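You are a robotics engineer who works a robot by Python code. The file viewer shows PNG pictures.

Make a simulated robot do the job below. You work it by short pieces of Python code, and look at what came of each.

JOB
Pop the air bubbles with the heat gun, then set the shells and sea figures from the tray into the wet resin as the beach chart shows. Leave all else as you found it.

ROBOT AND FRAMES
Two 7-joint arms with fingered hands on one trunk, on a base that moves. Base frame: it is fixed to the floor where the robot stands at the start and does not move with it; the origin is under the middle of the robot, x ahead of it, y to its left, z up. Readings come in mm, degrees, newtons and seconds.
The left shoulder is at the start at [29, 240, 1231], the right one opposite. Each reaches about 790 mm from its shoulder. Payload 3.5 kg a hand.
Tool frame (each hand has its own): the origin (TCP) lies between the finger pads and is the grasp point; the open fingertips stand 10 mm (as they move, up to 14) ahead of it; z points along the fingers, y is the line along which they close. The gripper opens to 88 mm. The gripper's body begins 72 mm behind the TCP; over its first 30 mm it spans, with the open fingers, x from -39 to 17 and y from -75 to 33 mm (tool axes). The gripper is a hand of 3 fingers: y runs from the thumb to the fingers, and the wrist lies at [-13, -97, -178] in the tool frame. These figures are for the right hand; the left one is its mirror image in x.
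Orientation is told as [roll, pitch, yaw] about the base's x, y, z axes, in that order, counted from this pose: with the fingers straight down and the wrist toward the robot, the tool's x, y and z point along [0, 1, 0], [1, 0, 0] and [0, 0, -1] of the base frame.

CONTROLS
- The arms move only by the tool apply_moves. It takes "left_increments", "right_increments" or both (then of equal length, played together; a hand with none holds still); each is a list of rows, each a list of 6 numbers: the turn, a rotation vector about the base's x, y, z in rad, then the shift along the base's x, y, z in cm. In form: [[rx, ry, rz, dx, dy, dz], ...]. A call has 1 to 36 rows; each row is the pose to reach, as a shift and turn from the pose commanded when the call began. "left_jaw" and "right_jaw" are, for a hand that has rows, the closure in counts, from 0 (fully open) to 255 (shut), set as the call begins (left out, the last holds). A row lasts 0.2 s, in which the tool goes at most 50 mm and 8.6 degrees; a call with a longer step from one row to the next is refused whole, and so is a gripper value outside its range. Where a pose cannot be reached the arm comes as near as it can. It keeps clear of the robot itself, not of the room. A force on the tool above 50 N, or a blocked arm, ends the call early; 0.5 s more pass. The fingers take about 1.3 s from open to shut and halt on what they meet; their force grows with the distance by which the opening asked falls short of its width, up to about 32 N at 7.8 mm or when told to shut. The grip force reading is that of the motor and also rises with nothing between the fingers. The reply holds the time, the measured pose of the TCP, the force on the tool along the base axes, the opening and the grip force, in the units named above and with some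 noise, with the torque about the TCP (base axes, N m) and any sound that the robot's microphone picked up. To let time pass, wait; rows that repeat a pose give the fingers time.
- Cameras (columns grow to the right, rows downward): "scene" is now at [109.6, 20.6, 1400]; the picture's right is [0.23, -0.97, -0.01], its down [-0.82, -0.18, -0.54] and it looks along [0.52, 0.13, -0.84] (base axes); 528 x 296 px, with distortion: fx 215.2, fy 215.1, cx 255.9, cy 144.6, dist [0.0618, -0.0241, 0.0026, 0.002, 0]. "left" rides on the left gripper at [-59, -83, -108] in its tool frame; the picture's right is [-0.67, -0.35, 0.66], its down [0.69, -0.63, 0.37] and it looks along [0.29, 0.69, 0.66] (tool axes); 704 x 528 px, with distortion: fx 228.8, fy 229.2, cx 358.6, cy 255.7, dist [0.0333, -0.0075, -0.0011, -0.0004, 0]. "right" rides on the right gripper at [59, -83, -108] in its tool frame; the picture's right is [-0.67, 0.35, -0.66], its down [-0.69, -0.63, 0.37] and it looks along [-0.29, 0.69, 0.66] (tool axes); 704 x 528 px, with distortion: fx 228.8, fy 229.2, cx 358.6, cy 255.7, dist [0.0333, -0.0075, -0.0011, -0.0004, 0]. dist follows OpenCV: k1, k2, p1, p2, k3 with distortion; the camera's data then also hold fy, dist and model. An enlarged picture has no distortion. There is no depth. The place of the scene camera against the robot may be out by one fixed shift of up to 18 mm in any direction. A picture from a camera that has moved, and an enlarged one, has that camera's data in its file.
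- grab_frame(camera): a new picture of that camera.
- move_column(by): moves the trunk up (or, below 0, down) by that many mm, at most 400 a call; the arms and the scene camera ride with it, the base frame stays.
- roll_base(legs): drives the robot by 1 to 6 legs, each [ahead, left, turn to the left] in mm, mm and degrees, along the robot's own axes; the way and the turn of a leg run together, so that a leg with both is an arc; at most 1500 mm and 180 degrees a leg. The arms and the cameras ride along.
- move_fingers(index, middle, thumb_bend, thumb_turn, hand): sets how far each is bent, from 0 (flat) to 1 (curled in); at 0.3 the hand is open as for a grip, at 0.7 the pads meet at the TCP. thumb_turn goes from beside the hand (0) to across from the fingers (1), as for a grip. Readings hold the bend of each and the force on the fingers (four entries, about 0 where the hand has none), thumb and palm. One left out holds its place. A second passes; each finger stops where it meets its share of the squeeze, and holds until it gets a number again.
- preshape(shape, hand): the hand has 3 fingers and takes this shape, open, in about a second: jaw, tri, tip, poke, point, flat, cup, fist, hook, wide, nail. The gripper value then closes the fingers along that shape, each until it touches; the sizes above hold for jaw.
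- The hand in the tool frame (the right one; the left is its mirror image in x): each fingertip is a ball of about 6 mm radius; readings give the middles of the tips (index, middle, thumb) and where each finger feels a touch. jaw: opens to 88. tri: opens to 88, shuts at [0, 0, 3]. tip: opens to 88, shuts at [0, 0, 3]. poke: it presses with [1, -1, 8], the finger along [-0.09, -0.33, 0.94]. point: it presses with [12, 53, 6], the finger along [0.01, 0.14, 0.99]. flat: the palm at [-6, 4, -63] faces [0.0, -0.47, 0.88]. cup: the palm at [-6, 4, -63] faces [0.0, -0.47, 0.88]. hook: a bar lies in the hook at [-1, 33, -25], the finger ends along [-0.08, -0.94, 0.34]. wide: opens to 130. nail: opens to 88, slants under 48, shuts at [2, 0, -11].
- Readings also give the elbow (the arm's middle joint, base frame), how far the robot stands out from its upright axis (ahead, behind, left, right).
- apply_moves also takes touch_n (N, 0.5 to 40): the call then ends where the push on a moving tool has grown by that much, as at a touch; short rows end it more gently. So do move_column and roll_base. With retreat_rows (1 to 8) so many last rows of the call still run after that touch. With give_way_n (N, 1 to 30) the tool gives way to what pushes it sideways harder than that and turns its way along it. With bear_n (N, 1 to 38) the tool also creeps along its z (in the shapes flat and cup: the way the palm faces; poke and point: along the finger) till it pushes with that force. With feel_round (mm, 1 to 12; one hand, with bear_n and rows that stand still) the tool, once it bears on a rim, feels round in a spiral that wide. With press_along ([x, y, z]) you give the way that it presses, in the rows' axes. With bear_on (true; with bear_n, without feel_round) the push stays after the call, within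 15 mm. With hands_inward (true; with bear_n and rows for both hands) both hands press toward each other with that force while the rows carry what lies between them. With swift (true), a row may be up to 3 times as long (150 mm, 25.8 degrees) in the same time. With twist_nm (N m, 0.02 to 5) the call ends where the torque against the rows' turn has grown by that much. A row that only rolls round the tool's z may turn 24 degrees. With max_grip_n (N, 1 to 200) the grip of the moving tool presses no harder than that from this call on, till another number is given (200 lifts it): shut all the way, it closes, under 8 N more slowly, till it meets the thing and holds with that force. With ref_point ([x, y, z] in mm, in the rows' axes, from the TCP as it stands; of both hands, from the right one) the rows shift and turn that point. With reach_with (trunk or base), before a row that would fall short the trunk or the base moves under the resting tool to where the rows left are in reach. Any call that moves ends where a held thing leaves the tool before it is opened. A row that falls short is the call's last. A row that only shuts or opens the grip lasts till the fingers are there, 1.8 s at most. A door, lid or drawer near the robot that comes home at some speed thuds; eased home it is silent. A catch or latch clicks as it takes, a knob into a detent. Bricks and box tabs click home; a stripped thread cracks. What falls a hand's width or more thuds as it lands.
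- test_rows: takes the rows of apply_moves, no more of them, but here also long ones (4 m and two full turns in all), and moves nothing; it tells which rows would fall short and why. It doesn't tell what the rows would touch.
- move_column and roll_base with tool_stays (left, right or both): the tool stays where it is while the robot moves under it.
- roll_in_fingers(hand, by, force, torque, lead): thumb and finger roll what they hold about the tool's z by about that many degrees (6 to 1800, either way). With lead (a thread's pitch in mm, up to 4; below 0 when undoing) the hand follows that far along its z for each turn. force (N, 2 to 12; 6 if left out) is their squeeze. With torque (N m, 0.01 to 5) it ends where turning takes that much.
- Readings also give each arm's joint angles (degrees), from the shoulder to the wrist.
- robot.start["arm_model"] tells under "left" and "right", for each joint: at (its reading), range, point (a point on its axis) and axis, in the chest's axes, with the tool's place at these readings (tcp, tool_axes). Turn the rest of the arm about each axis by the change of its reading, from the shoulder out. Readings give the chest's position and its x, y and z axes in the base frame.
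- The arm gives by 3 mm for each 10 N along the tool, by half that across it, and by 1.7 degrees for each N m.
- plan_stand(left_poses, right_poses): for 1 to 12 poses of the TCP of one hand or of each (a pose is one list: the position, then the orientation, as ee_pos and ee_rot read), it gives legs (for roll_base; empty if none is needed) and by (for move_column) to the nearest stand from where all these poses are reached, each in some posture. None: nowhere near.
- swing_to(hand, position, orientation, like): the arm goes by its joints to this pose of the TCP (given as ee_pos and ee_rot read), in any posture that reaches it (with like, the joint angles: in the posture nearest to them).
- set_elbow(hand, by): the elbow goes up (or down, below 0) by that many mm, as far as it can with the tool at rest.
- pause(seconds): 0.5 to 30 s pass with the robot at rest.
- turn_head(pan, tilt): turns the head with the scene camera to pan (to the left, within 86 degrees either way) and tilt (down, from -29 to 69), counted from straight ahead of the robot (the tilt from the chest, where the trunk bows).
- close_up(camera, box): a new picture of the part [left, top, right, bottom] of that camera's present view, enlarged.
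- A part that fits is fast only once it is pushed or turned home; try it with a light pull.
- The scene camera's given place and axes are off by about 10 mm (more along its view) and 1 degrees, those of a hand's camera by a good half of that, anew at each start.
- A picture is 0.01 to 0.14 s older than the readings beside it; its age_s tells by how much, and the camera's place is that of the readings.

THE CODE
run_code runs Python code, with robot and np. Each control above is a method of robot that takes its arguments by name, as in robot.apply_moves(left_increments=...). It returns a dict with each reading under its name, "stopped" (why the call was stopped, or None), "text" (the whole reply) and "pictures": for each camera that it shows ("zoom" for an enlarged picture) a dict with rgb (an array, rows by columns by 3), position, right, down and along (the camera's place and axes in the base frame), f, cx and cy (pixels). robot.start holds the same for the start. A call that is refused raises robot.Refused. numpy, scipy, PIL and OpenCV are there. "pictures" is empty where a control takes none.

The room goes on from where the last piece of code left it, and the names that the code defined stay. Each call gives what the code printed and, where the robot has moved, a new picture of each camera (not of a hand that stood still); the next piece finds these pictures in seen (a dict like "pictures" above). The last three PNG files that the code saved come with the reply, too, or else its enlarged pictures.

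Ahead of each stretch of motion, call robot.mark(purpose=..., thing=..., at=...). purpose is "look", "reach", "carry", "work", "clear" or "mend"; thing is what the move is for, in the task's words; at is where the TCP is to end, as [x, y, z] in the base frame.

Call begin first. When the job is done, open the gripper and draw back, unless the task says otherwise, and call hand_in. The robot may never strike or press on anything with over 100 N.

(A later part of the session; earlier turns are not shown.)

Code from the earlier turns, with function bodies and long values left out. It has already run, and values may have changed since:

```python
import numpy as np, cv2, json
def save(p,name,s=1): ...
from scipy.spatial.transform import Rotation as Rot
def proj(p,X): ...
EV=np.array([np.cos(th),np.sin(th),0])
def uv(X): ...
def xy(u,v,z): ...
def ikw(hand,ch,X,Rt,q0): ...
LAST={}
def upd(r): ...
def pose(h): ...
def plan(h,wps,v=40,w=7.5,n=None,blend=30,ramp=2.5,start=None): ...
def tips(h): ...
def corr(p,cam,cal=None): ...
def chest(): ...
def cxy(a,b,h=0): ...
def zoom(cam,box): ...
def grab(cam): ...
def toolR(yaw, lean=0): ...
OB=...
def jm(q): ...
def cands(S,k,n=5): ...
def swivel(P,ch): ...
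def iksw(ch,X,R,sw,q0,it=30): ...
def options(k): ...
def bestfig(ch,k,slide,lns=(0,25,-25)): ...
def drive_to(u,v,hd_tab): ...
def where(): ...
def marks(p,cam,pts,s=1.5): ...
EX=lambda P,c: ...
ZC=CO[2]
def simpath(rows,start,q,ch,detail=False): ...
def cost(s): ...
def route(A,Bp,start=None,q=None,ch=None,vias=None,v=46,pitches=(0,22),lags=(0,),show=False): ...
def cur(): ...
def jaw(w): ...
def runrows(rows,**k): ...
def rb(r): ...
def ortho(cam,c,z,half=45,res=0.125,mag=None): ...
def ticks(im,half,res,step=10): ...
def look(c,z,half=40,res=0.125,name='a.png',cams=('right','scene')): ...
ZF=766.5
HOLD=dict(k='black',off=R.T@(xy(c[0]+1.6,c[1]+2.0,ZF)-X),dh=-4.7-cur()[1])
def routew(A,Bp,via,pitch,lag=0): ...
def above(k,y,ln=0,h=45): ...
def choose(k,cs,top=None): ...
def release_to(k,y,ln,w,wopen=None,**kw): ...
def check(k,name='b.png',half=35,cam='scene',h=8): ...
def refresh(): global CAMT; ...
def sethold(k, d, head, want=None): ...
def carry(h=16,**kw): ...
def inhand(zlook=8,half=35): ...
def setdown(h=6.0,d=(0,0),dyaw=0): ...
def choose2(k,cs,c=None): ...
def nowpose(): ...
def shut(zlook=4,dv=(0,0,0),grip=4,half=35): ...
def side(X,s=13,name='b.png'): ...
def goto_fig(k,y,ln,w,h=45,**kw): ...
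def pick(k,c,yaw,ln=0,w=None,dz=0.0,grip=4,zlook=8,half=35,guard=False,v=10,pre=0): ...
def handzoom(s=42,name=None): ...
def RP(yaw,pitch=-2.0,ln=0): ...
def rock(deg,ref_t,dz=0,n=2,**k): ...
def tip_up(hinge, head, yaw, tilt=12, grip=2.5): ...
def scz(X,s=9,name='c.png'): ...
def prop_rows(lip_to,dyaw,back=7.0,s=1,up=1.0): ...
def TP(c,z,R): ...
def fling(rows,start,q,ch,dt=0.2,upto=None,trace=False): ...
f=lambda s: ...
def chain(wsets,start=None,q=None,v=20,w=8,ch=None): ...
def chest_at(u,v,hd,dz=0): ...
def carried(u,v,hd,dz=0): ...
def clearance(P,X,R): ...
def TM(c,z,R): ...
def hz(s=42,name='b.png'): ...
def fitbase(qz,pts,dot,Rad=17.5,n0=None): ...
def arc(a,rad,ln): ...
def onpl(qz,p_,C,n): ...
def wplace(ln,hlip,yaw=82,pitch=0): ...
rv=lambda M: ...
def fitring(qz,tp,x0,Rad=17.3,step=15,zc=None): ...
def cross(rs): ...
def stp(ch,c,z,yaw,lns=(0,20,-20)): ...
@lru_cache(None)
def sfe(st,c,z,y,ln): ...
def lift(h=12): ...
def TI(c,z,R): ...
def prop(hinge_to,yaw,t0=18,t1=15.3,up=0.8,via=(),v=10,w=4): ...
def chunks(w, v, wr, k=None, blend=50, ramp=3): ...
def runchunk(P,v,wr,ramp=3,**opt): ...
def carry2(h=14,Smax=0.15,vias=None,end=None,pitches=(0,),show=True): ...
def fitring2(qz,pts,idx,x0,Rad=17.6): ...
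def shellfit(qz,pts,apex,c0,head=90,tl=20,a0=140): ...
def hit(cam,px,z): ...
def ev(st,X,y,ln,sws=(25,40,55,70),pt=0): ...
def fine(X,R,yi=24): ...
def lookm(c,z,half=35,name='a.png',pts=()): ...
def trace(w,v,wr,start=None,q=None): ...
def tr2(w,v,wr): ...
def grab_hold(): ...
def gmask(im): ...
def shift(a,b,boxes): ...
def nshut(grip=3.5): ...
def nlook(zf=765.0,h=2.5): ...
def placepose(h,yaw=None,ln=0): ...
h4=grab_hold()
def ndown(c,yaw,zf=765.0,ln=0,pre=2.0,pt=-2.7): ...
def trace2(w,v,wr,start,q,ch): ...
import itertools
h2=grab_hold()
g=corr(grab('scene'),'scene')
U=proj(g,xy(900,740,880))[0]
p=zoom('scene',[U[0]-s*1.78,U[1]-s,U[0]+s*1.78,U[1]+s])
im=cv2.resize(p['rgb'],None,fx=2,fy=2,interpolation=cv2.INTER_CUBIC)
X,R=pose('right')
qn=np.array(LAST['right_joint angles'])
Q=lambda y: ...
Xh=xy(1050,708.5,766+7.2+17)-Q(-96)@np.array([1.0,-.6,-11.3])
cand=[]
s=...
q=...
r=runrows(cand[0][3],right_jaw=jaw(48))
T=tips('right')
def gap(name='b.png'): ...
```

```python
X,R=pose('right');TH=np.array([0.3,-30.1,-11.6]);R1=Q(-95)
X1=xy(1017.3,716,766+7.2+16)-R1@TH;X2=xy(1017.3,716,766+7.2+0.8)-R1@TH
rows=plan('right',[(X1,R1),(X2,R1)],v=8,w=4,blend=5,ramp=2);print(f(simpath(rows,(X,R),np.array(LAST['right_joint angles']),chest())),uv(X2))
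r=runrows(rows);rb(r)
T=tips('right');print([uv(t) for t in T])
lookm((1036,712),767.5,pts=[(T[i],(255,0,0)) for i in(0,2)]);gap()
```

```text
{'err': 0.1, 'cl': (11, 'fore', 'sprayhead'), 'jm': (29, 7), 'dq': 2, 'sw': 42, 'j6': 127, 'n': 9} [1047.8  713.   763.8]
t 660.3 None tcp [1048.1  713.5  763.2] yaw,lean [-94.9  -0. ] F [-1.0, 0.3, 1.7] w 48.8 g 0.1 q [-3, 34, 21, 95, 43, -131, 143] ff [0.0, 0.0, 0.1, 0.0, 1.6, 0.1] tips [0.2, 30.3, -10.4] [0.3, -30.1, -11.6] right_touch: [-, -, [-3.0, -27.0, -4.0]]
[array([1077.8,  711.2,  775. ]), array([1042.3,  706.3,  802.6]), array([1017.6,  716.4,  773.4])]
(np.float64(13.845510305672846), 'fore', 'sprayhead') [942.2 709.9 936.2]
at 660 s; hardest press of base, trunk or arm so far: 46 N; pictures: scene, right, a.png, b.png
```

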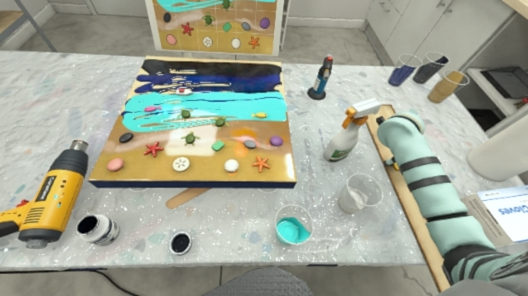

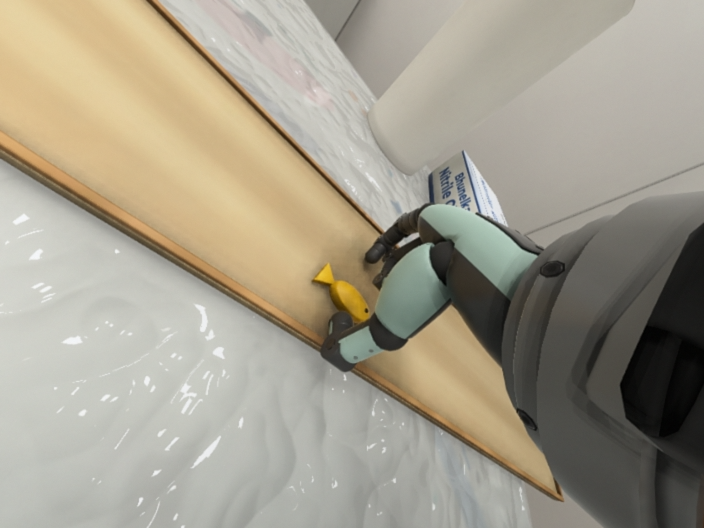

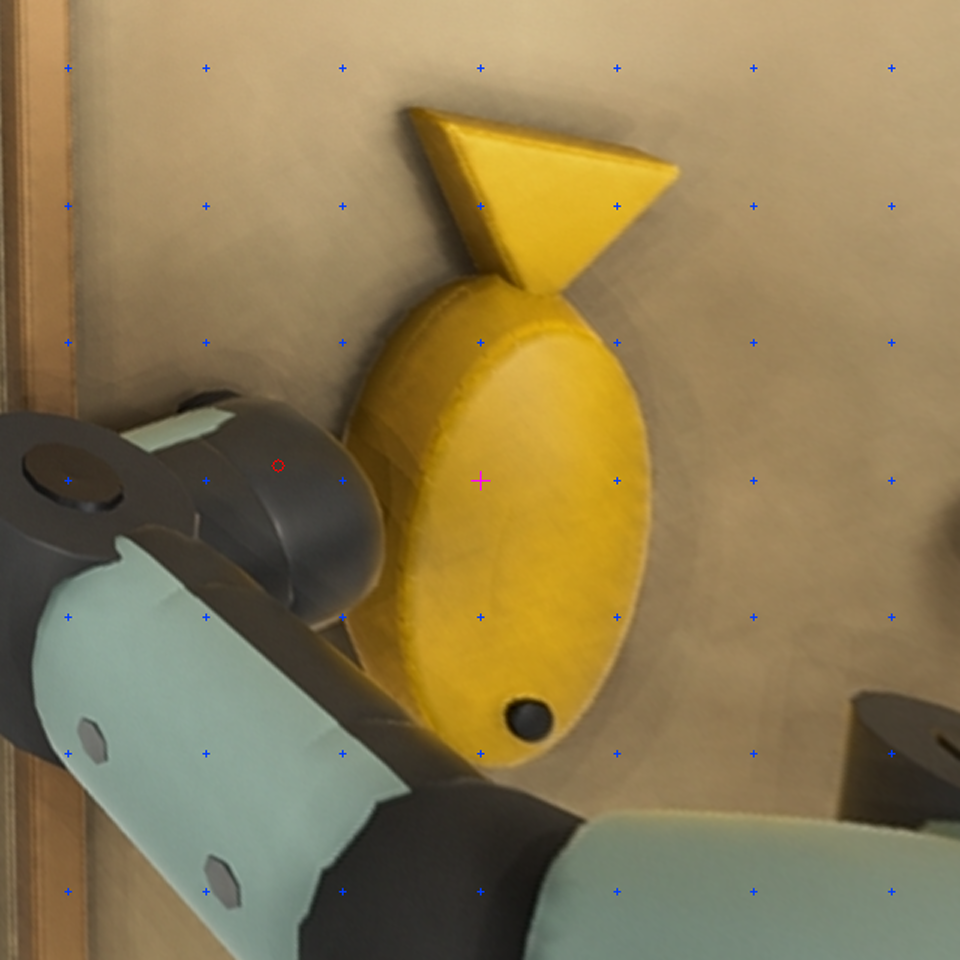

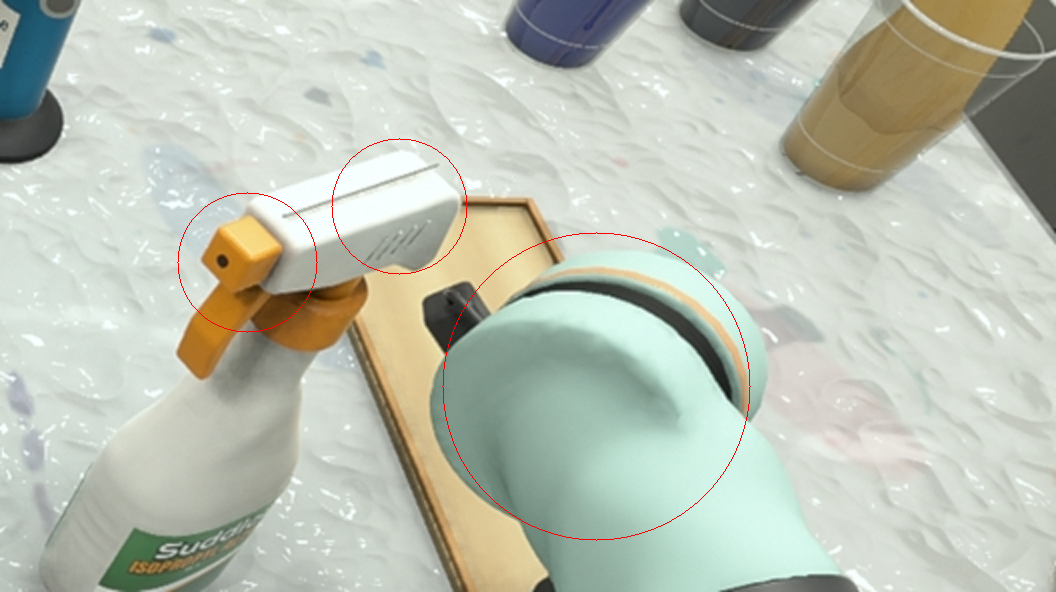

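```python
X,R=pose('right');R2=Q(-100);X3=xy(1017.6+30.7*.978+9,716.9-30.7*.208-2.2,766+7.2+0.3)-R2@np.array([.3,0,-11.2])
rows=plan('right',[(X3,R2)],v=3,w=2,ramp=1);print(len(rows),f(simpath(rows,(X,R),np.array(LAST['right_joint angles']),chest())),uv(X3))
r=upd(robot.apply_moves(right_increments=rows+[rows[-1]],right_jaw=jaw(27)));rb(r)
m=nlook(zf=766,h=1.5)
```

```text
4 {'err': 0.1, 'cl': (15, 'fore', 'sprayhead'), 'jm': (26, 7), 'dq': 1, 'sw': 39, 'j6': 131, 'n': 4} [1057.1  707.9  762.3]
t 661.8 None tcp [1054.9  707.   761.8] yaw,lean [-100.2   -0. ] F [0.2, 0.3, 0.0] w 28.9 g 3.0 q [-1, 32, 24, 93, 42, -134, 146] ff [0.0, 0.0, 0.0, 0.1, 0.0, 0.0] tips [1.0, 19.3, -10.9] [0.4, -20.1, -11.7]
mid [1054.1  707.9  773.1]
at 662 s; hardest press of base, trunk or arm so far: 46 N; pictures: scene, right, a.png
```

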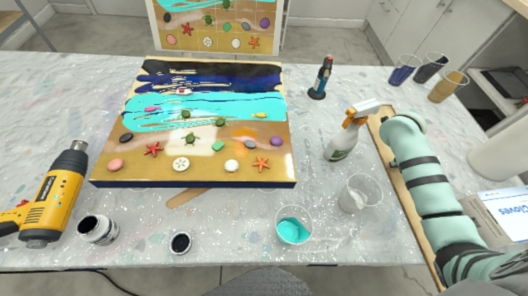

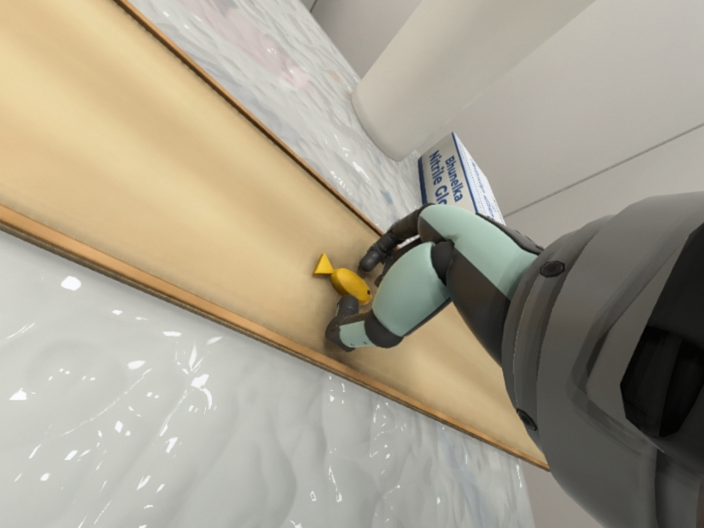

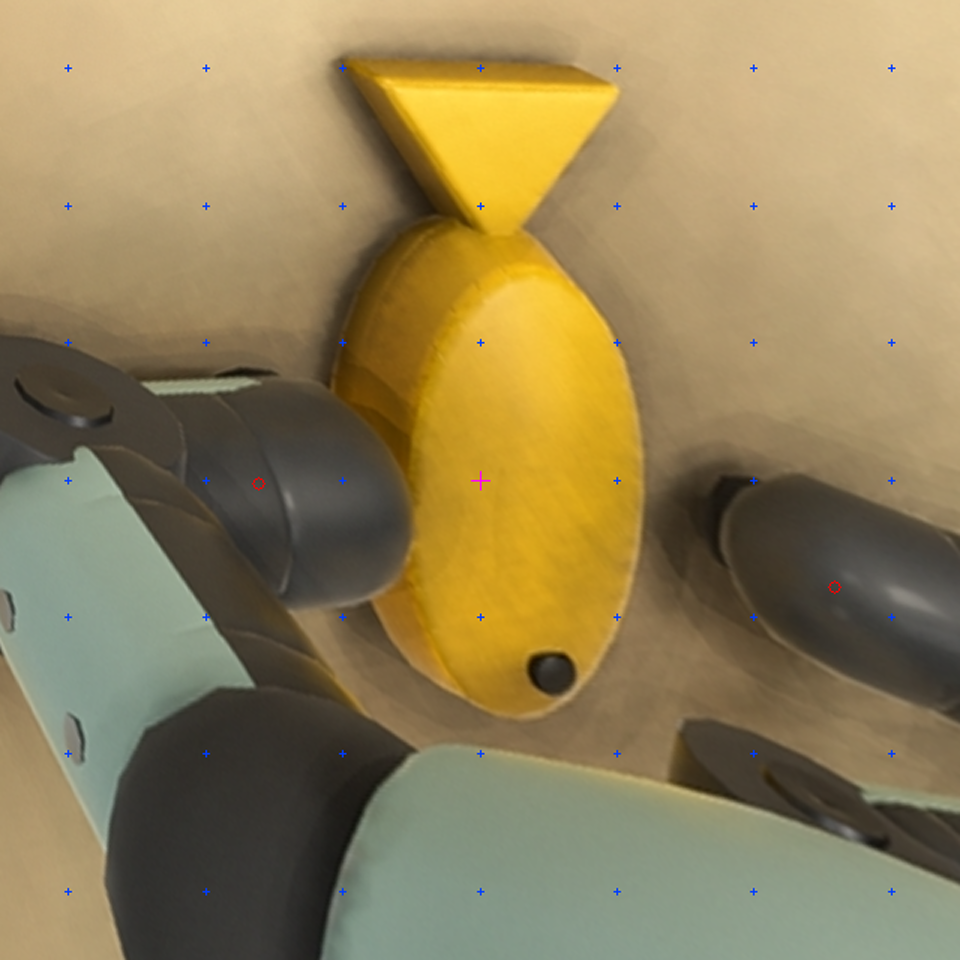

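```python
X,R=pose('right');R2=Q(-91.8);X3=xy(m[0]-1.6,m[1]+3.4,0)-R2@np.array([.7,-.4,-11.3]);X3[2]=X[2]
rows=plan('right',[(X3,R2)],v=3,w=3,ramp=1)
r=upd(robot.apply_moves(right_increments=rows+[rows[-1]]*2,bear_n=2.5));rb(r)
r=upd(robot.apply_moves(right_increments=[[0.]*6]*2,right_jaw=255,max_grip_n=3.0,bear_n=3.5));rb(r)
for i in range(2):
    if min(r['right_finger forces'][0],r['right_finger forces'][4])>1.2 and r['right_grasp_force']>2.4: break
    r=upd(robot.pause(seconds=0.5));rb(r)
m=nlook(zf=766,h=1.5);h0=grab_hold();print([uv(t) for t in tips('right')]);save(np.hstack([h0,h4]),'b.png')
```

```text
t 663.7 None tcp [1054.   710.8  762.2] yaw,lean [-91.9   0.2] F [0.6, -1.3, 5.5] w 27.1 g 0.3 q [-5, 35, 21, 96, 42, -126, 139] ff [0.1, 0.0, 0.1, 0.1, 4.0, 0.1] tips [1.0, 19.3, -10.9] [1.3, -20.0, -12.1] right_touch: [-, -, [1.0, -19.5, -5.0]]
t 665.0 None tcp [1053.5  710.4  761.7] yaw,lean [-91.9   0.3] F [0.3, 0.3, 1.5] w 13.3 g 2.6 q [-5, 35, 21, 96, 42, -126, 139] ff [3.9, 0.1, 0.1, 0.0, 3.6, 0.1] tips [1.8, 10.5, -11.0] [1.6, -15.2, -12.6] right_touch: [[2.5, 6.5, -8.6], -, [0.7, -9.9, -11.1]]
mid [1050.7  712.3  773.4]
[array([1063.6,  711.9,  773.1]), array([1048.7,  703.6,  804.2]), array([1037.9,  712.6,  773.6])]
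at 665 s; hardest press of base, trunk or arm so far: 46 N; pictures: scene, right, a.png, b.png
```

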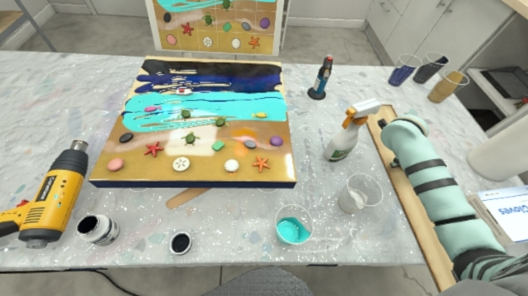

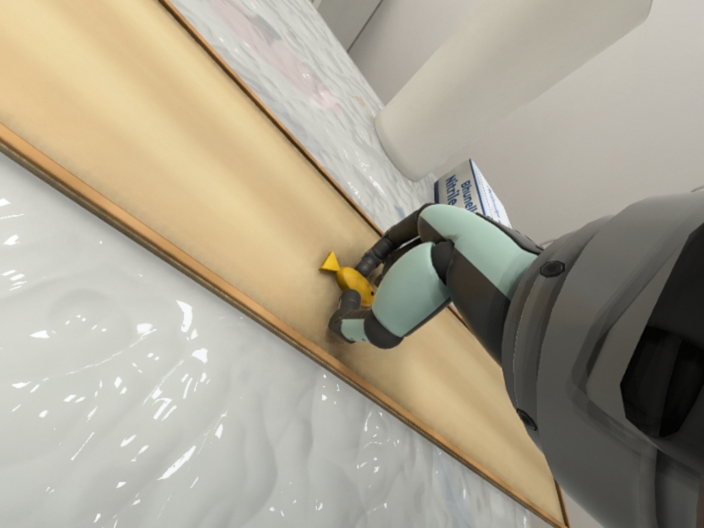

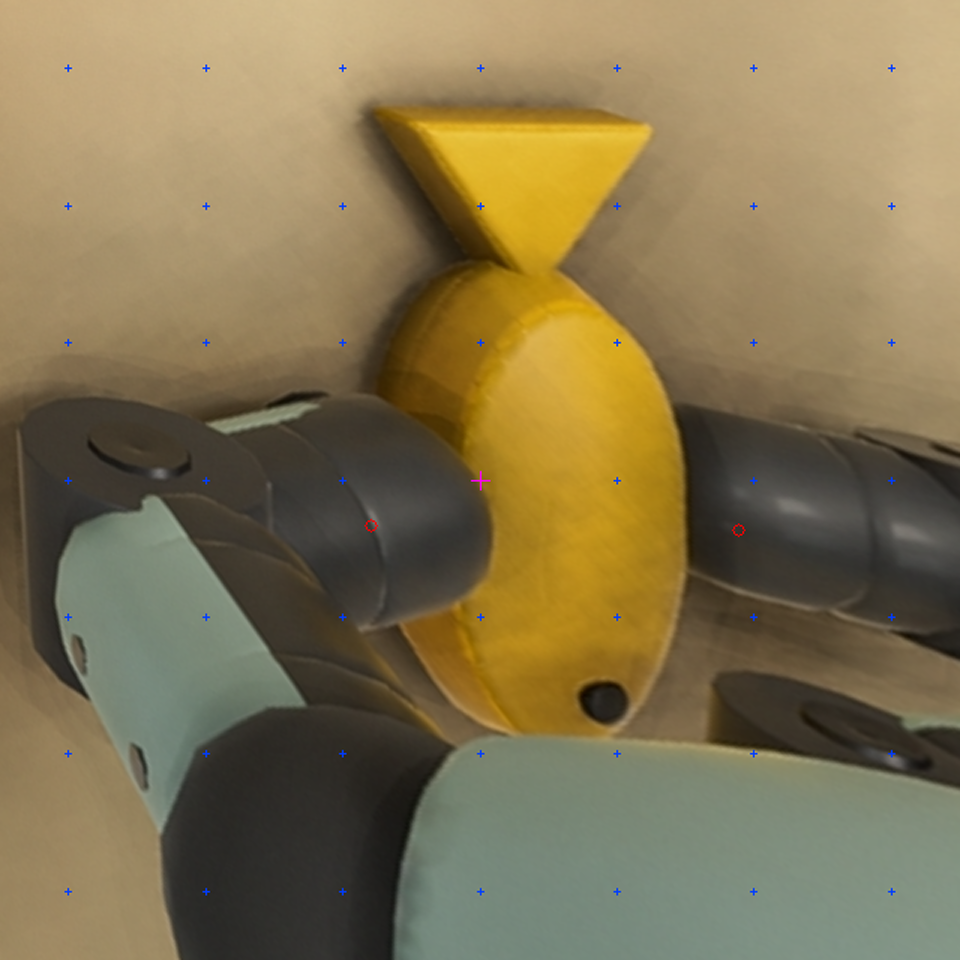

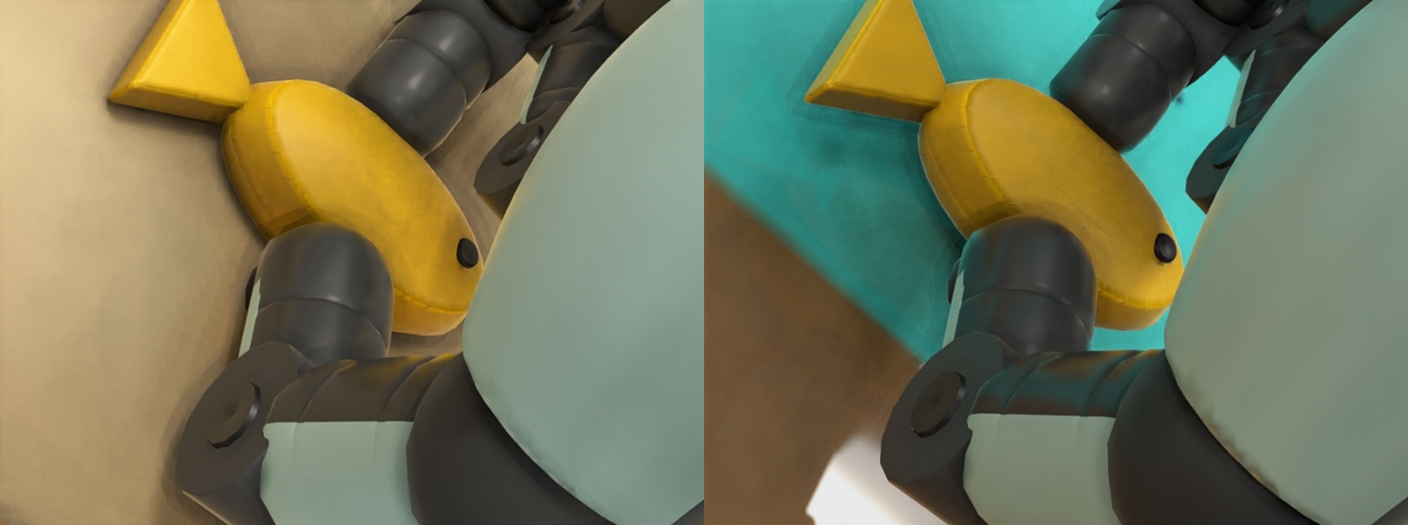

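```python
X,R=pose('right')
HOLD.clear();HOLD.update(k='yb',off=R.T@(xy(m[0]+0.5,m[1]-0.3,766)-X),yaw=-20.4,ln=0,pt=-2.7);print(HOLD)
robot.mark(purpose='carry',thing='yellow fish',at=[float(x) for x in placepose(4)[0]])
d=xy(3,0,0)/10
r=upd(robot.apply_moves(right_increments=[[0,0,0,float(d[0]*k),float(d[1]*k),z] for k,z in((0,.2),(.3,.55),(1,1.0))]));rb(r)
h1=grab_hold();save(np.hstack([h0,h1]),'b.png')
Xb,Rb=placepose(14);print(uv(Xb));X,R=pose('right');qn=np.array(LAST['right_joint angles']);ch0=chest();best=[]
for vv,zt,y1,y2 in itertools.product((850,890,920),(975,1000),(-55,-35),(-20,-5)):
    w=[(xy(1078,722,805),Q(-88)),(xy(1050,vv-50,zt-65),Q((y1-88)/2)),(xy(860,vv,zt),Q(y1)),(xy(700,(vv+850)/2,zt-20),Q(y2)),(Xb+xy(30,4,32),Q(-20)),(Xb,Rb)]
    rows=plan('right',w,v=15,w=3.6,blend=45,ramp=3);s=simpath(rows,(X,R),qn,ch0);S,tr=fling(rows,(X,R),qn,ch0,trace=True)
    best.append((max(abs(tr[:,0]).max()/.15,tr[:,2].max()/.05)+max(0,25-s['cl'][0])*.1,(vv,zt,y1,y2),s['cl'],s['jm'],len(rows),S.round(3).tolist(),w))
best.sort(key=lambda t:t[0])
for b in best[:6]:print(round(b[0],2),*b[1:-1])
tr2(best[0][-1],15,3.6)
```

```text
{'k': 'yb', 'off': array([ 1.5, -2.2, -4.4]), 'yaw': -20.4, 'ln': 0, 'pt': -2.7}
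t 666.8 None tcp [1056.4  711.3  770.8] yaw,lean [-91.9   0.3] F [0.8, 0.1, 0.1] w 12.8 g 2.9 q [-5, 35, 22, 97, 43, -128, 139] ff [3.0, 0.0, 0.0, 0.0, 3.0, 0.1] tips [2.5, 10.8, -9.2] [1.6, -15.2, -12.6] right_touch: [[2.0, 6.2, -10.1], -, [1.0, -9.8, -10.7]]
[573.9 852.3 879.7]
1.45 (850, 1000, -35, -20) (24, 'fore', 'sprayhead') (14, 6) 50 [0.054, 0.05, 0.068]
1.47 (890, 1000, -55, -20) (23, 'fore', 'sprayhead') (4, 6) 52 [0.062, 0.042, 0.064]
1.55 (850, 1000, -35, -5) (24, 'fore', 'sprayhead') (17, 6) 50 [0.042, 0.065, 0.072]
1.56 (890, 975, -55, -20) (23, 'fore', 'sprayhead') (12, 6) 50 [0.056, 0.04, 0.068]
1.68 (850, 975, -35, -20) (22, 'thumb', 'sprayhead') (22, 6) 48 [0.046, 0.054, 0.069]
1.72 (890, 1000, -55, -5) (23, 'fore', 'sprayhead') (5, 6) 54 [0.047, 0.056, 0.076]
{'err': 0.3, 'cl': (24, 'fore', 'sprayhead'), 'jm': (14, 6), 'dq': 2, 'sw': 45, 'j6': 126, 'n': 50} (67, 'back', 'sprayhead') S [0.054, 0.05, 0.068] min [0.0, 0.0, 0.0] max [0.054, 0.05, 0.068]
[24, 26, 30, 31, 34, 34, 30, 29, 30, 33, 38, 44, 48, 51, 53, 55, 56, 58, 50, 42, 36, 32, 30, 30, 33, 39, 45, 52, 59, 64, 61, 56, 52, 49, 45, 43, 40, 38, 36, 34, 33, 33, 33, 34, 35, 37, 40, 43, 45, 45]
at 667 s; hardest press of base, trunk or arm so far: 46 N; pictures: scene, right, b.png
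```

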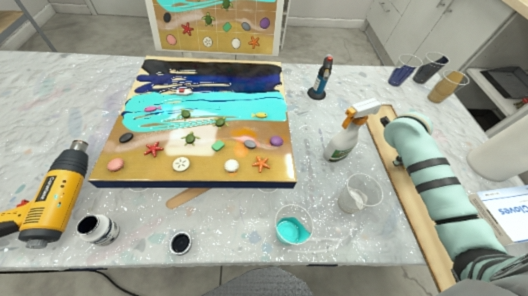

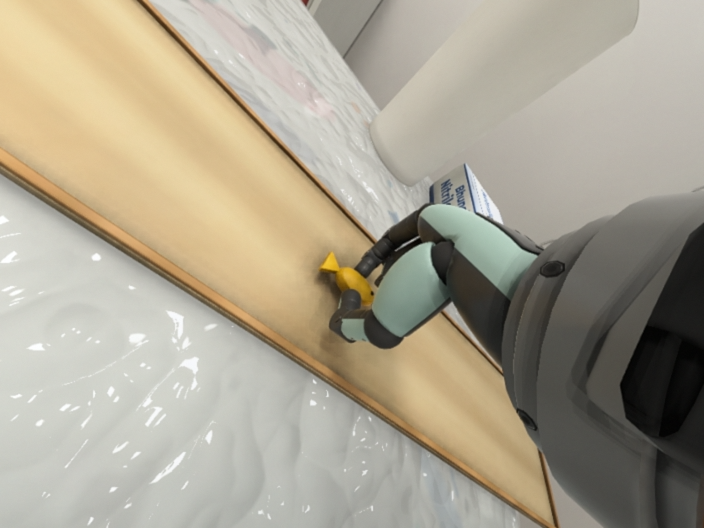

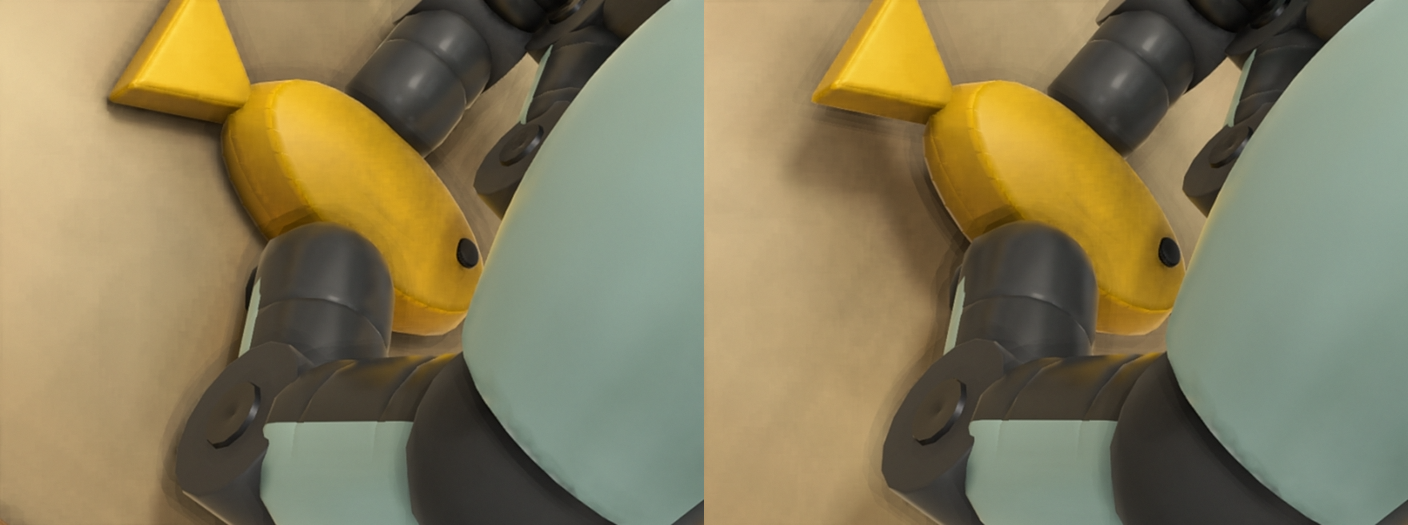

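```python
w=[(xy(1078,722,805),Q(-85)),(xy(1050,815,925),Q(-48)),(xy(880,875,988),Q(-26)),(xy(830,875,986),Q(-22))]
rows=trace(w,12.5,3.2);assert len(rows)<=36
r=runrows(rows);rb(r)
h2=grab_hold();save(np.hstack([h1,h2]),'b.png')
```

```text
{'err': 0.3, 'cl': (20, 'cam', 'sprayhead'), 'jm': (34, 7), 'dq': 3, 'sw': 53, 'j6': 112, 'n': 37} (71, 'back', 'sprayhead') S [0.027, 0.038, 0.038] min [-0.0, 0.0, 0.0] max [0.027, 0.038, 0.038]
Traceback (most recent call last):
  File "code324", line 2, in <module>
    rows=trace(w,12.5,3.2);assert len(rows)<=36
                                  ^^^^^^^^^^^^^
AssertionError
at 667 s; hardest press of base, trunk or arm so far: 46 N; pictures: none, as the robot has not moved
```

```python
w=[(xy(1080,724,805),Q(-86)),(xy(1058,825,925),Q(-52)),(xy(890,880,988),Q(-27)),(xy(850,880,987),Q(-23))]
rows=trace(w,13,3.2);assert len(rows)<=36
r=runrows(rows);rb(r)
h2=grab_hold();save(np.hstack([h1,h2]),'b.png')
```

```text
{'err': 0.3, 'cl': (24, 'fore', 'sprayhead'), 'jm': (34, 7), 'dq': 3, 'sw': 51, 'j6': 113, 'n': 35} (78, 'back', 'sprayhead') S [0.03, 0.033, 0.037] min [-0.0, 0.0, 0.0] max [0.03, 0.033, 0.037]
t 674.1 None tcp [850.1 881.1 986.2] yaw,lean [-23.1  -0.1] F [0.5, 0.6, -0.1] w 12.5 g 3.4 q [25, 57, 5, 105, 69, -122, 96] ff [2.7, 0.0, 0.1, 0.0, 2.7, 0.1] tips [2.5, 10.8, -9.2] [1.6, -15.2, -12.6] right_touch: [[2.0, 6.8, -10.3], -, [0.7, -9.9, -10.0]]
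at 674 s; hardest press of base, trunk or arm so far: 46 N; pictures: scene, right, b.png
```

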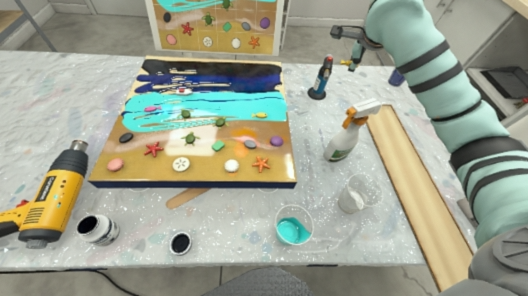

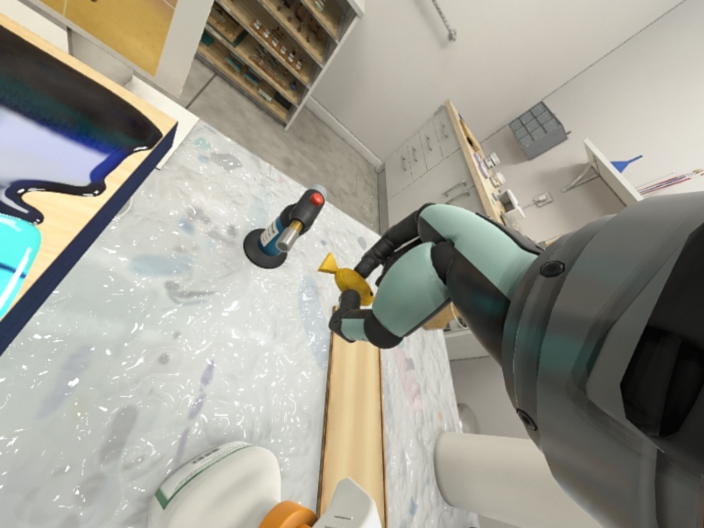

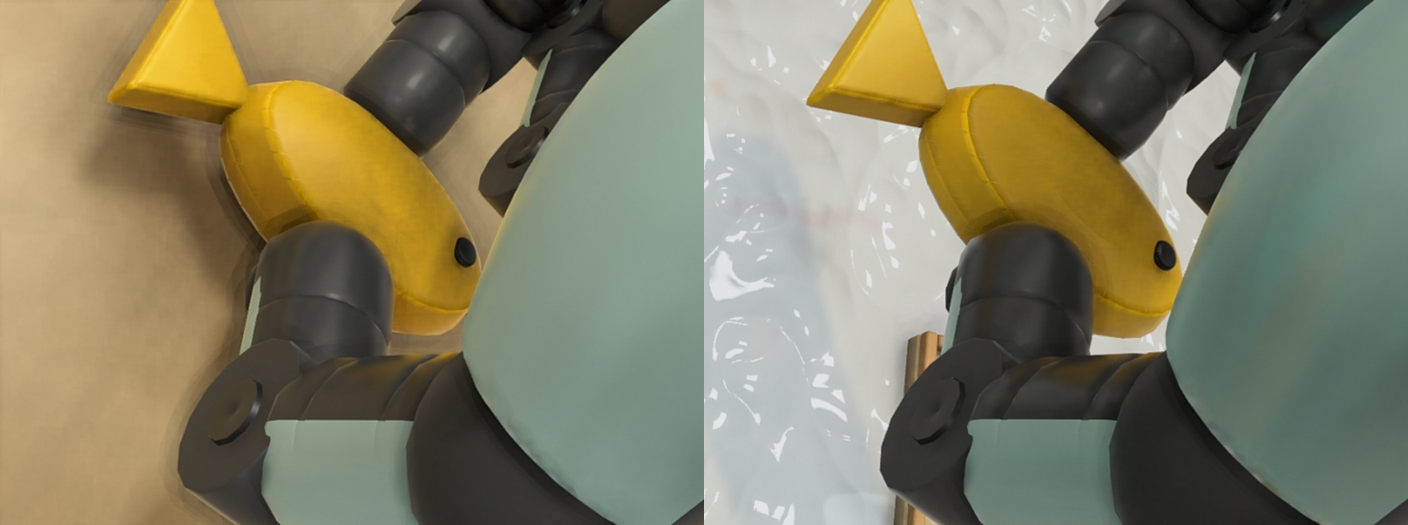

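```python
w=[(xy(700,865,965),Q(-21)),(Xb+xy(30,4,32),Q(-20.4)),(Xb,Rb)]
rows=trace(w,11.5,3);assert len(rows)<=36
r=runrows(rows);rb(r)
h3=grab_hold();save(np.hstack([h2,h3]),'c.png')
X,R=pose('right');c=uv(X+R@HOLD['off']);print(c,uv(cxy(328.6,248.4)))
o=[check('yb',name=None,half=35,cam='right',h=c[2]-ZC+4),check('t1',name=None,half=35,cam='right',h=2)];save(np.vstack(o),'a.png')
```

```text
{'err': 0.2, 'cl': (30, 'fore', 'sprayhead'), 'jm': (27, 6), 'dq': 2, 'sw': 45, 'j6': 122, 'n': 29} (96, 'idx2', 'nozzle') S [-0.001, 0.022, 0.036] min [-0.005, 0.0, 0.0] max [-0.0, 0.022, 0.036]
t 680.4 None tcp [575.1 852.3 879.4] yaw,lean [-20.3   0.1] F [-0.4, 0.6, 0.1] w 12.5 g 3.0 q [47, 29, -31, 90, 51, -127, 121] ff [2.7, 0.0, 0.1, 0.1, 2.5, 0.0] tips [2.5, 10.8, -9.2] [1.6, -15.2, -12.6] right_touch: [[2.2, 7.0, -9.3], -, [0.3, -10.2, -10.0]]
[573.  850.6 883.7] [571.7 850.6 870. ]
at 680 s; hardest press of base, trunk or arm so far: 46 N; pictures: scene, right, c.png, a.png
```

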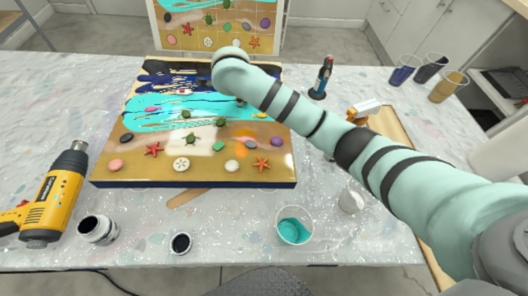

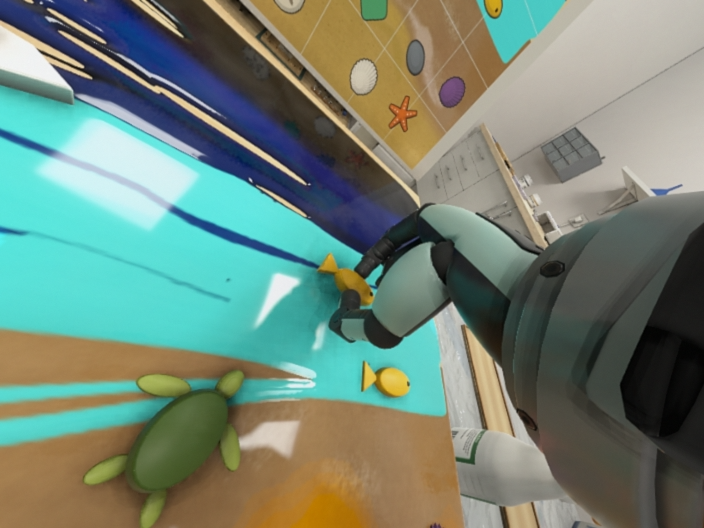

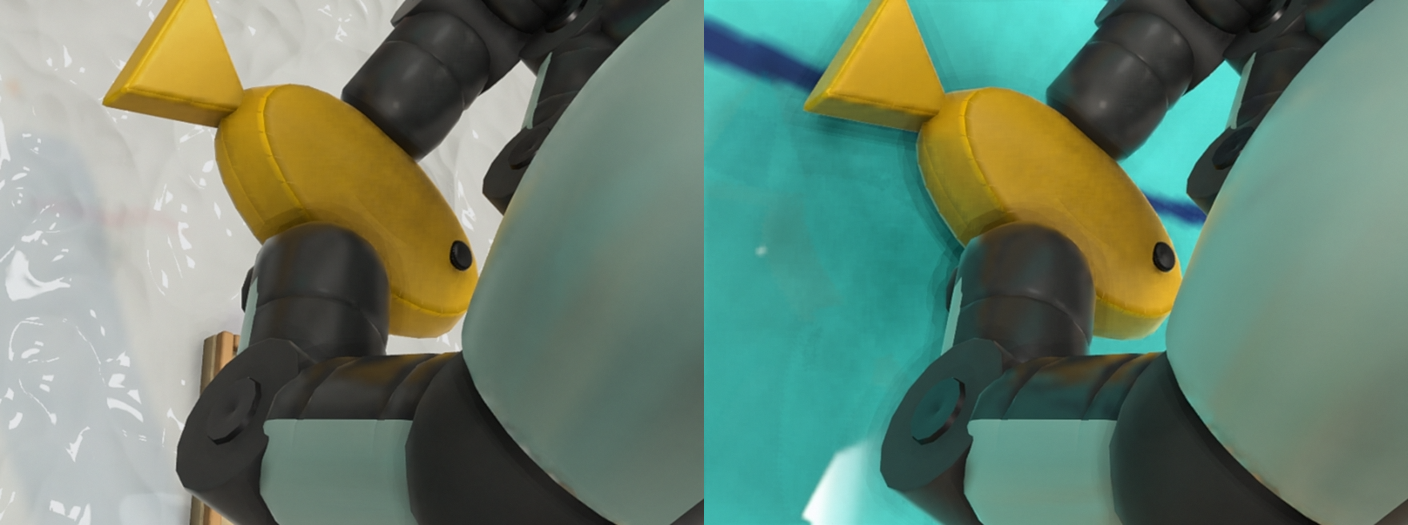

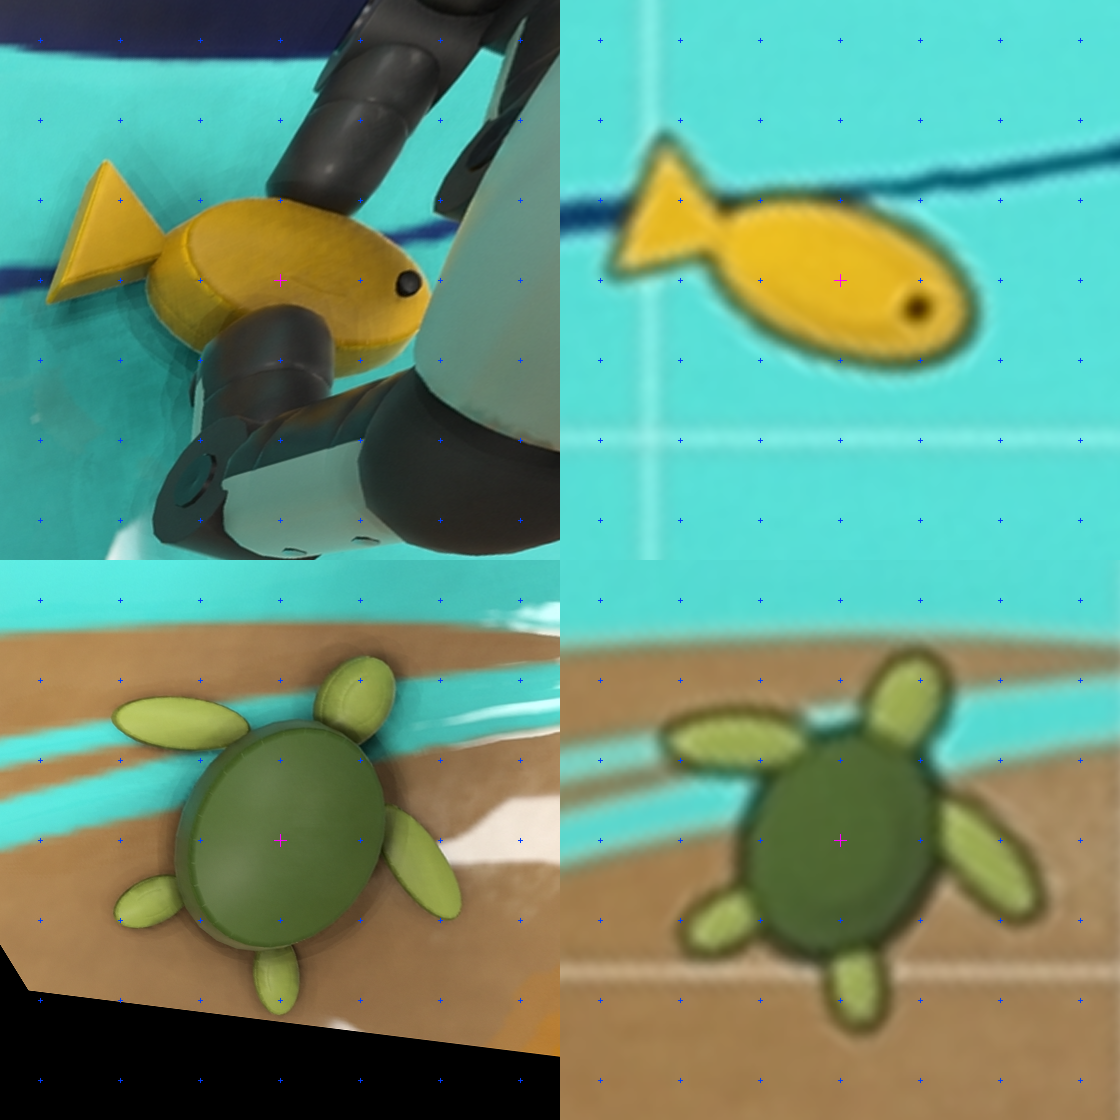

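```python
setdown(4.7,d=(0.6,3.0))
r=upd(robot.apply_moves(right_increments=[[0.]*6],right_jaw=jaw(29)));rb(r)
check('yb',name='a.png',half=35,cam='right',h=4)
ch=chest();THO=np.array([0,-50,1.2])
for y in(20,35,50,65):
    o=[]
    for vv in(378,490,606):
        Rr=RP(y,-7);Xa=xy(1068,vv,770)-Rr@THO
        for sw in(50,75):
            q,e,P=iksw(ch,Xa,Rr,sw,[20,20,10,100,40,-90,0]);E=ch[1].T@(P[3]-ch[0]);cl=clearance(P,Xa,Rr)
            o.append('%d/%d: e%d q2=%d jm%d,%d cl%d%s E(%d,%d)'%(vv,sw,e,q[1],*jm(q),cl[0],cl[2][:3],E[0],E[1]))
    print('y',y,' | '.join(o))
```

```text
t 681.4 None tcp [571.9 854.9 871.8] yaw,lean [-20.2   0.1] F [-0.1, -0.1, -0.7] w 12.5 g 3.4 q [47, 29, -32, 89, 49, -124, 120] ff [2.6, 0.0, 0.1, 0.0, 2.5, 0.0] tips [2.5, 10.8, -9.2] [1.6, -15.2, -12.6] right_touch: [[1.2, 6.0, -8.9], -, [1.1, -9.6, -10.5]]
bottom at [569.7 853.2   6.1]
t 682.7 None tcp [571.7 855.5 871.3] yaw,lean [-20.2   0.1] F [-0.8, 0.6, 0.8] w 29.1 g 0.2 q [47, 29, -32, 89, 49, -124, 120] ff [0.1, 0.0, 0.0, 0.0, 0.0, 0.0] tips [1.1, 21.1, -10.9] [0.7, -20.6, -12.5]
y 20 378/50: e0 q2=-7 jm15,2 cl93box E(-129,-216) | 378/75: e0 q2=1 jm12,1 cl93box E(-204,-239) | 490/50: e0 q2=6 jm29,2 cl47box E(-124,-288) | 490/75: e0 q2=19 jm17,1 cl47box E(-185,-332) | 606/50: e0 q2=24 jm40,1 cl40box E(-81,-375) | 606/75: e0 q2=38 jm28,1 cl40box E(-123,-425)
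y 35 378/50: e0 q2=-3 jm19,2 cl103box E(-131,-234) | 378/75: e0 q2=5 jm13,1 cl103box E(-204,-259) | 490/50: e0 q2=10 jm33,2 cl44box E(-121,-306) | 490/75: e0 q2=22 jm19,1 cl44box E(-179,-348) | 606/50: e0 q2=26 jm41,1 cl40box E(-72,-389) | 606/75: e0 q2=40 jm29,1 cl40box E(-112,-435)
y 50 378/50: e0 q2=0 jm22,2 cl107box E(-133,-251) | 378/75: e0 q2=8 jm14,1 cl107box E(-202,-277) | 490/50: e0 q2=13 jm34,1 cl41box E(-115,-323) | 490/75: e0 q2=25 jm20,1 cl41box E(-171,-365) | 606/50: e0 q2=29 jm43,1 cl41box E(-62,-403) | 606/75: e0 q2=42 jm32,1 cl41box E(-100,-446)
y 65 378/50: e0 q2=2 jm19,6 cl103box E(-133,-266) | 378/75: e0 q2=12 jm15,1 cl103box E(-199,-294) | 490/50: e0 q2=16 jm36,1 cl39box E(-108,-339) | 490/75: e0 q2=28 jm22,1 cl39box E(-161,-381) | 606/50: e0 q2=32 jm42,5 cl41box E(-49,-416) | 606/75: e0 q2=45 jm34,1 cl41box E(-85,-457)
at 683 s; hardest press of base, trunk or arm so far: 46 N; pictures: scene, right, a.png
```

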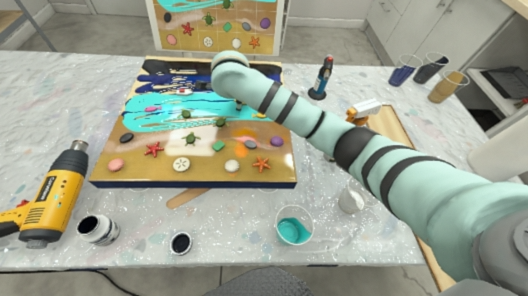

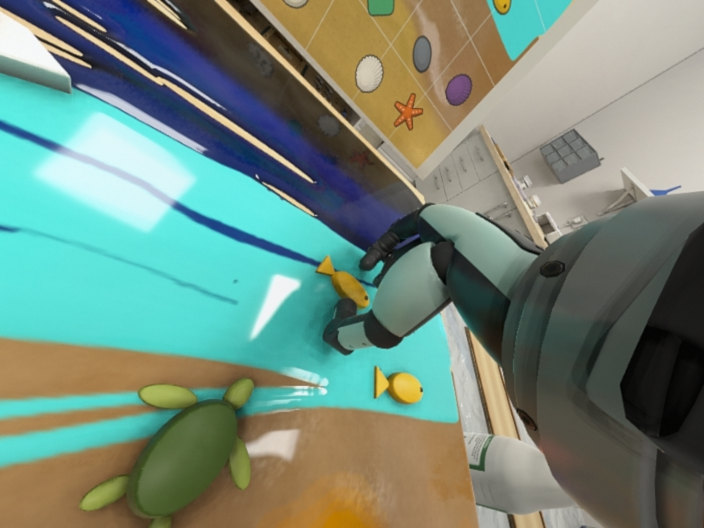

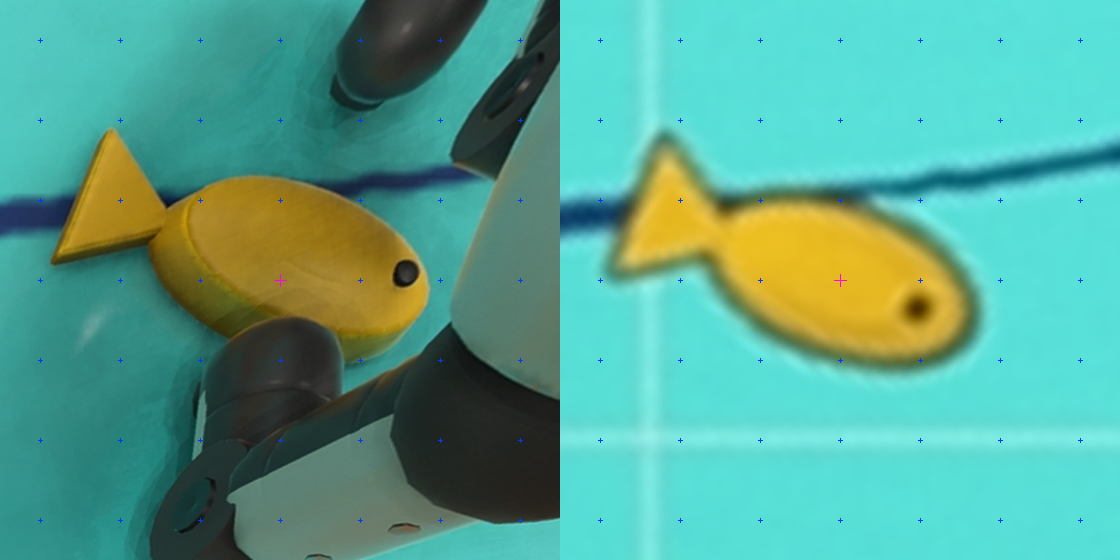

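```python
X,R=pose('right');qn=np.array(LAST['right_joint angles']);Rp=RP(50,-7);Xh=xy(1068,376,770+40)-Rp@THO;print(uv(Xh))
def detail(rows,start=None,q=None):
    X,R=start or pose('right');q=np.array(LAST['right_joint angles']) if q is None else q;o=[];ch=chest()
    for r_ in rows:
        x=X+np.array(r_[3:])*10;Rr=Rot.from_rotvec(r_[:3]).as_matrix()@R;q,e,P=ikw('right',ch,x,Rr,q);o.append((round(clearance(P,x,Rr)[0]),round(q[1]),round(swivel(P,ch))))
    return o
cand=[]
for a,zt,y1,bb in itertools.product(((850,850),(830,680),(800,620)),(1020,1000,960),(10,30),((1030,640,930),(1000,560,900))):
    w=[(X+[0,0,40],R),(xy(660,(a[1]+850)/2,zt-35),toolR((y1-20)/2)),(xy(*a,zt),toolR(y1)),(xy(*bb),RP(45,-4)),(Xh+[0,0,25]+EV*20,Rp),(Xh,Rp)]
    rows=plan('right',w,v=44,w=8.2,blend=50,ramp=2);s=simpath(rows,(X,R),qn,chest());cand.append((cost(s),(a,zt,y1,bb),s,rows))
cand.sort(key=lambda t:t[0])
for c_ in cand[:5]:print(round(c_[0]),c_[1],f(c_[2]),c_[2]['q'].round())
print(detail(cand[0][3]));print(robot.test_rows(right_increments=cand[0][3])['text'][:300])
```

```text
[1030.1  407.8  817.3]
48 ((830, 680), 1020, 30, (1000, 560, 900)) {'err': 0.2, 'cl': (26, 'fing', 'sprayhead'), 'jm': (3, 4), 'dq': 12, 'sw': 39, 'j6': 126, 'n': 20} [ -28.   -1.   86.  110.  147. -155.  -26.]
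48 ((830, 680), 1020, 30, (1030, 640, 930)) {'err': 0.3, 'cl': (25, 'fing', 'sprayhead'), 'jm': (4, 4), 'dq': 13, 'sw': 38, 'j6': 126, 'n': 21} [ -27.   -1.   86.  110.  148. -157.  -24.]
56 ((850, 850), 1020, 10, (1030, 640, 930)) {'err': 0.3, 'cl': (15, 'thumb', 'sprayhead'), 'jm': (24, 2), 'dq': 11, 'sw': 54, 'j6': 107, 'n': 22} [ -40.    1.   73.  110.  135. -129.  -45.]
58 ((850, 850), 1020, 30, (1030, 640, 930)) {'err': 0.3, 'cl': (15, 'fing', 'sprayhead'), 'jm': (23, 1), 'dq': 13, 'sw': 57, 'j6': 100, 'n': 22} [ -43.    3.   69.  110.  134. -123.  -48.]
70 ((850, 850), 1000, 30, (1030, 640, 930)) {'err': 0.3, 'cl': (9, 'thumb', 'sprayhead'), 'jm': (18, 1), 'dq': 14, 'sw': 64, 'j6': 91, 'n': 22} [ -47.    5.   64.  110.  132. -115.  -53.]
[(44, 29, 46), (42, 31, 44), (43, 35, 43), (45, 38, 43), (55, 43, 45), (73, 47, 46), (56, 49, 45), (39, 49, 43), (26, 47, 40), (29, 42, 36), (45, 34, 32), (72, 27, 29), (72, 22, 28), (69, 18, 28), (75, 15, 29), (88, 11, 31), (106, 7, 34), (117, 4, 37), (126, 1, 39), (129, -1, 39)]
every row is in reach
right fingertips at the last pose, as now bent (base frame): [[638.0, -895.0, 829.0], [632.0, -924.0, 856.0], [619.0, -932.0, 826.0]]
at 683 s; hardest press of base, trunk or arm so far: 46 N; pictures: scene
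```

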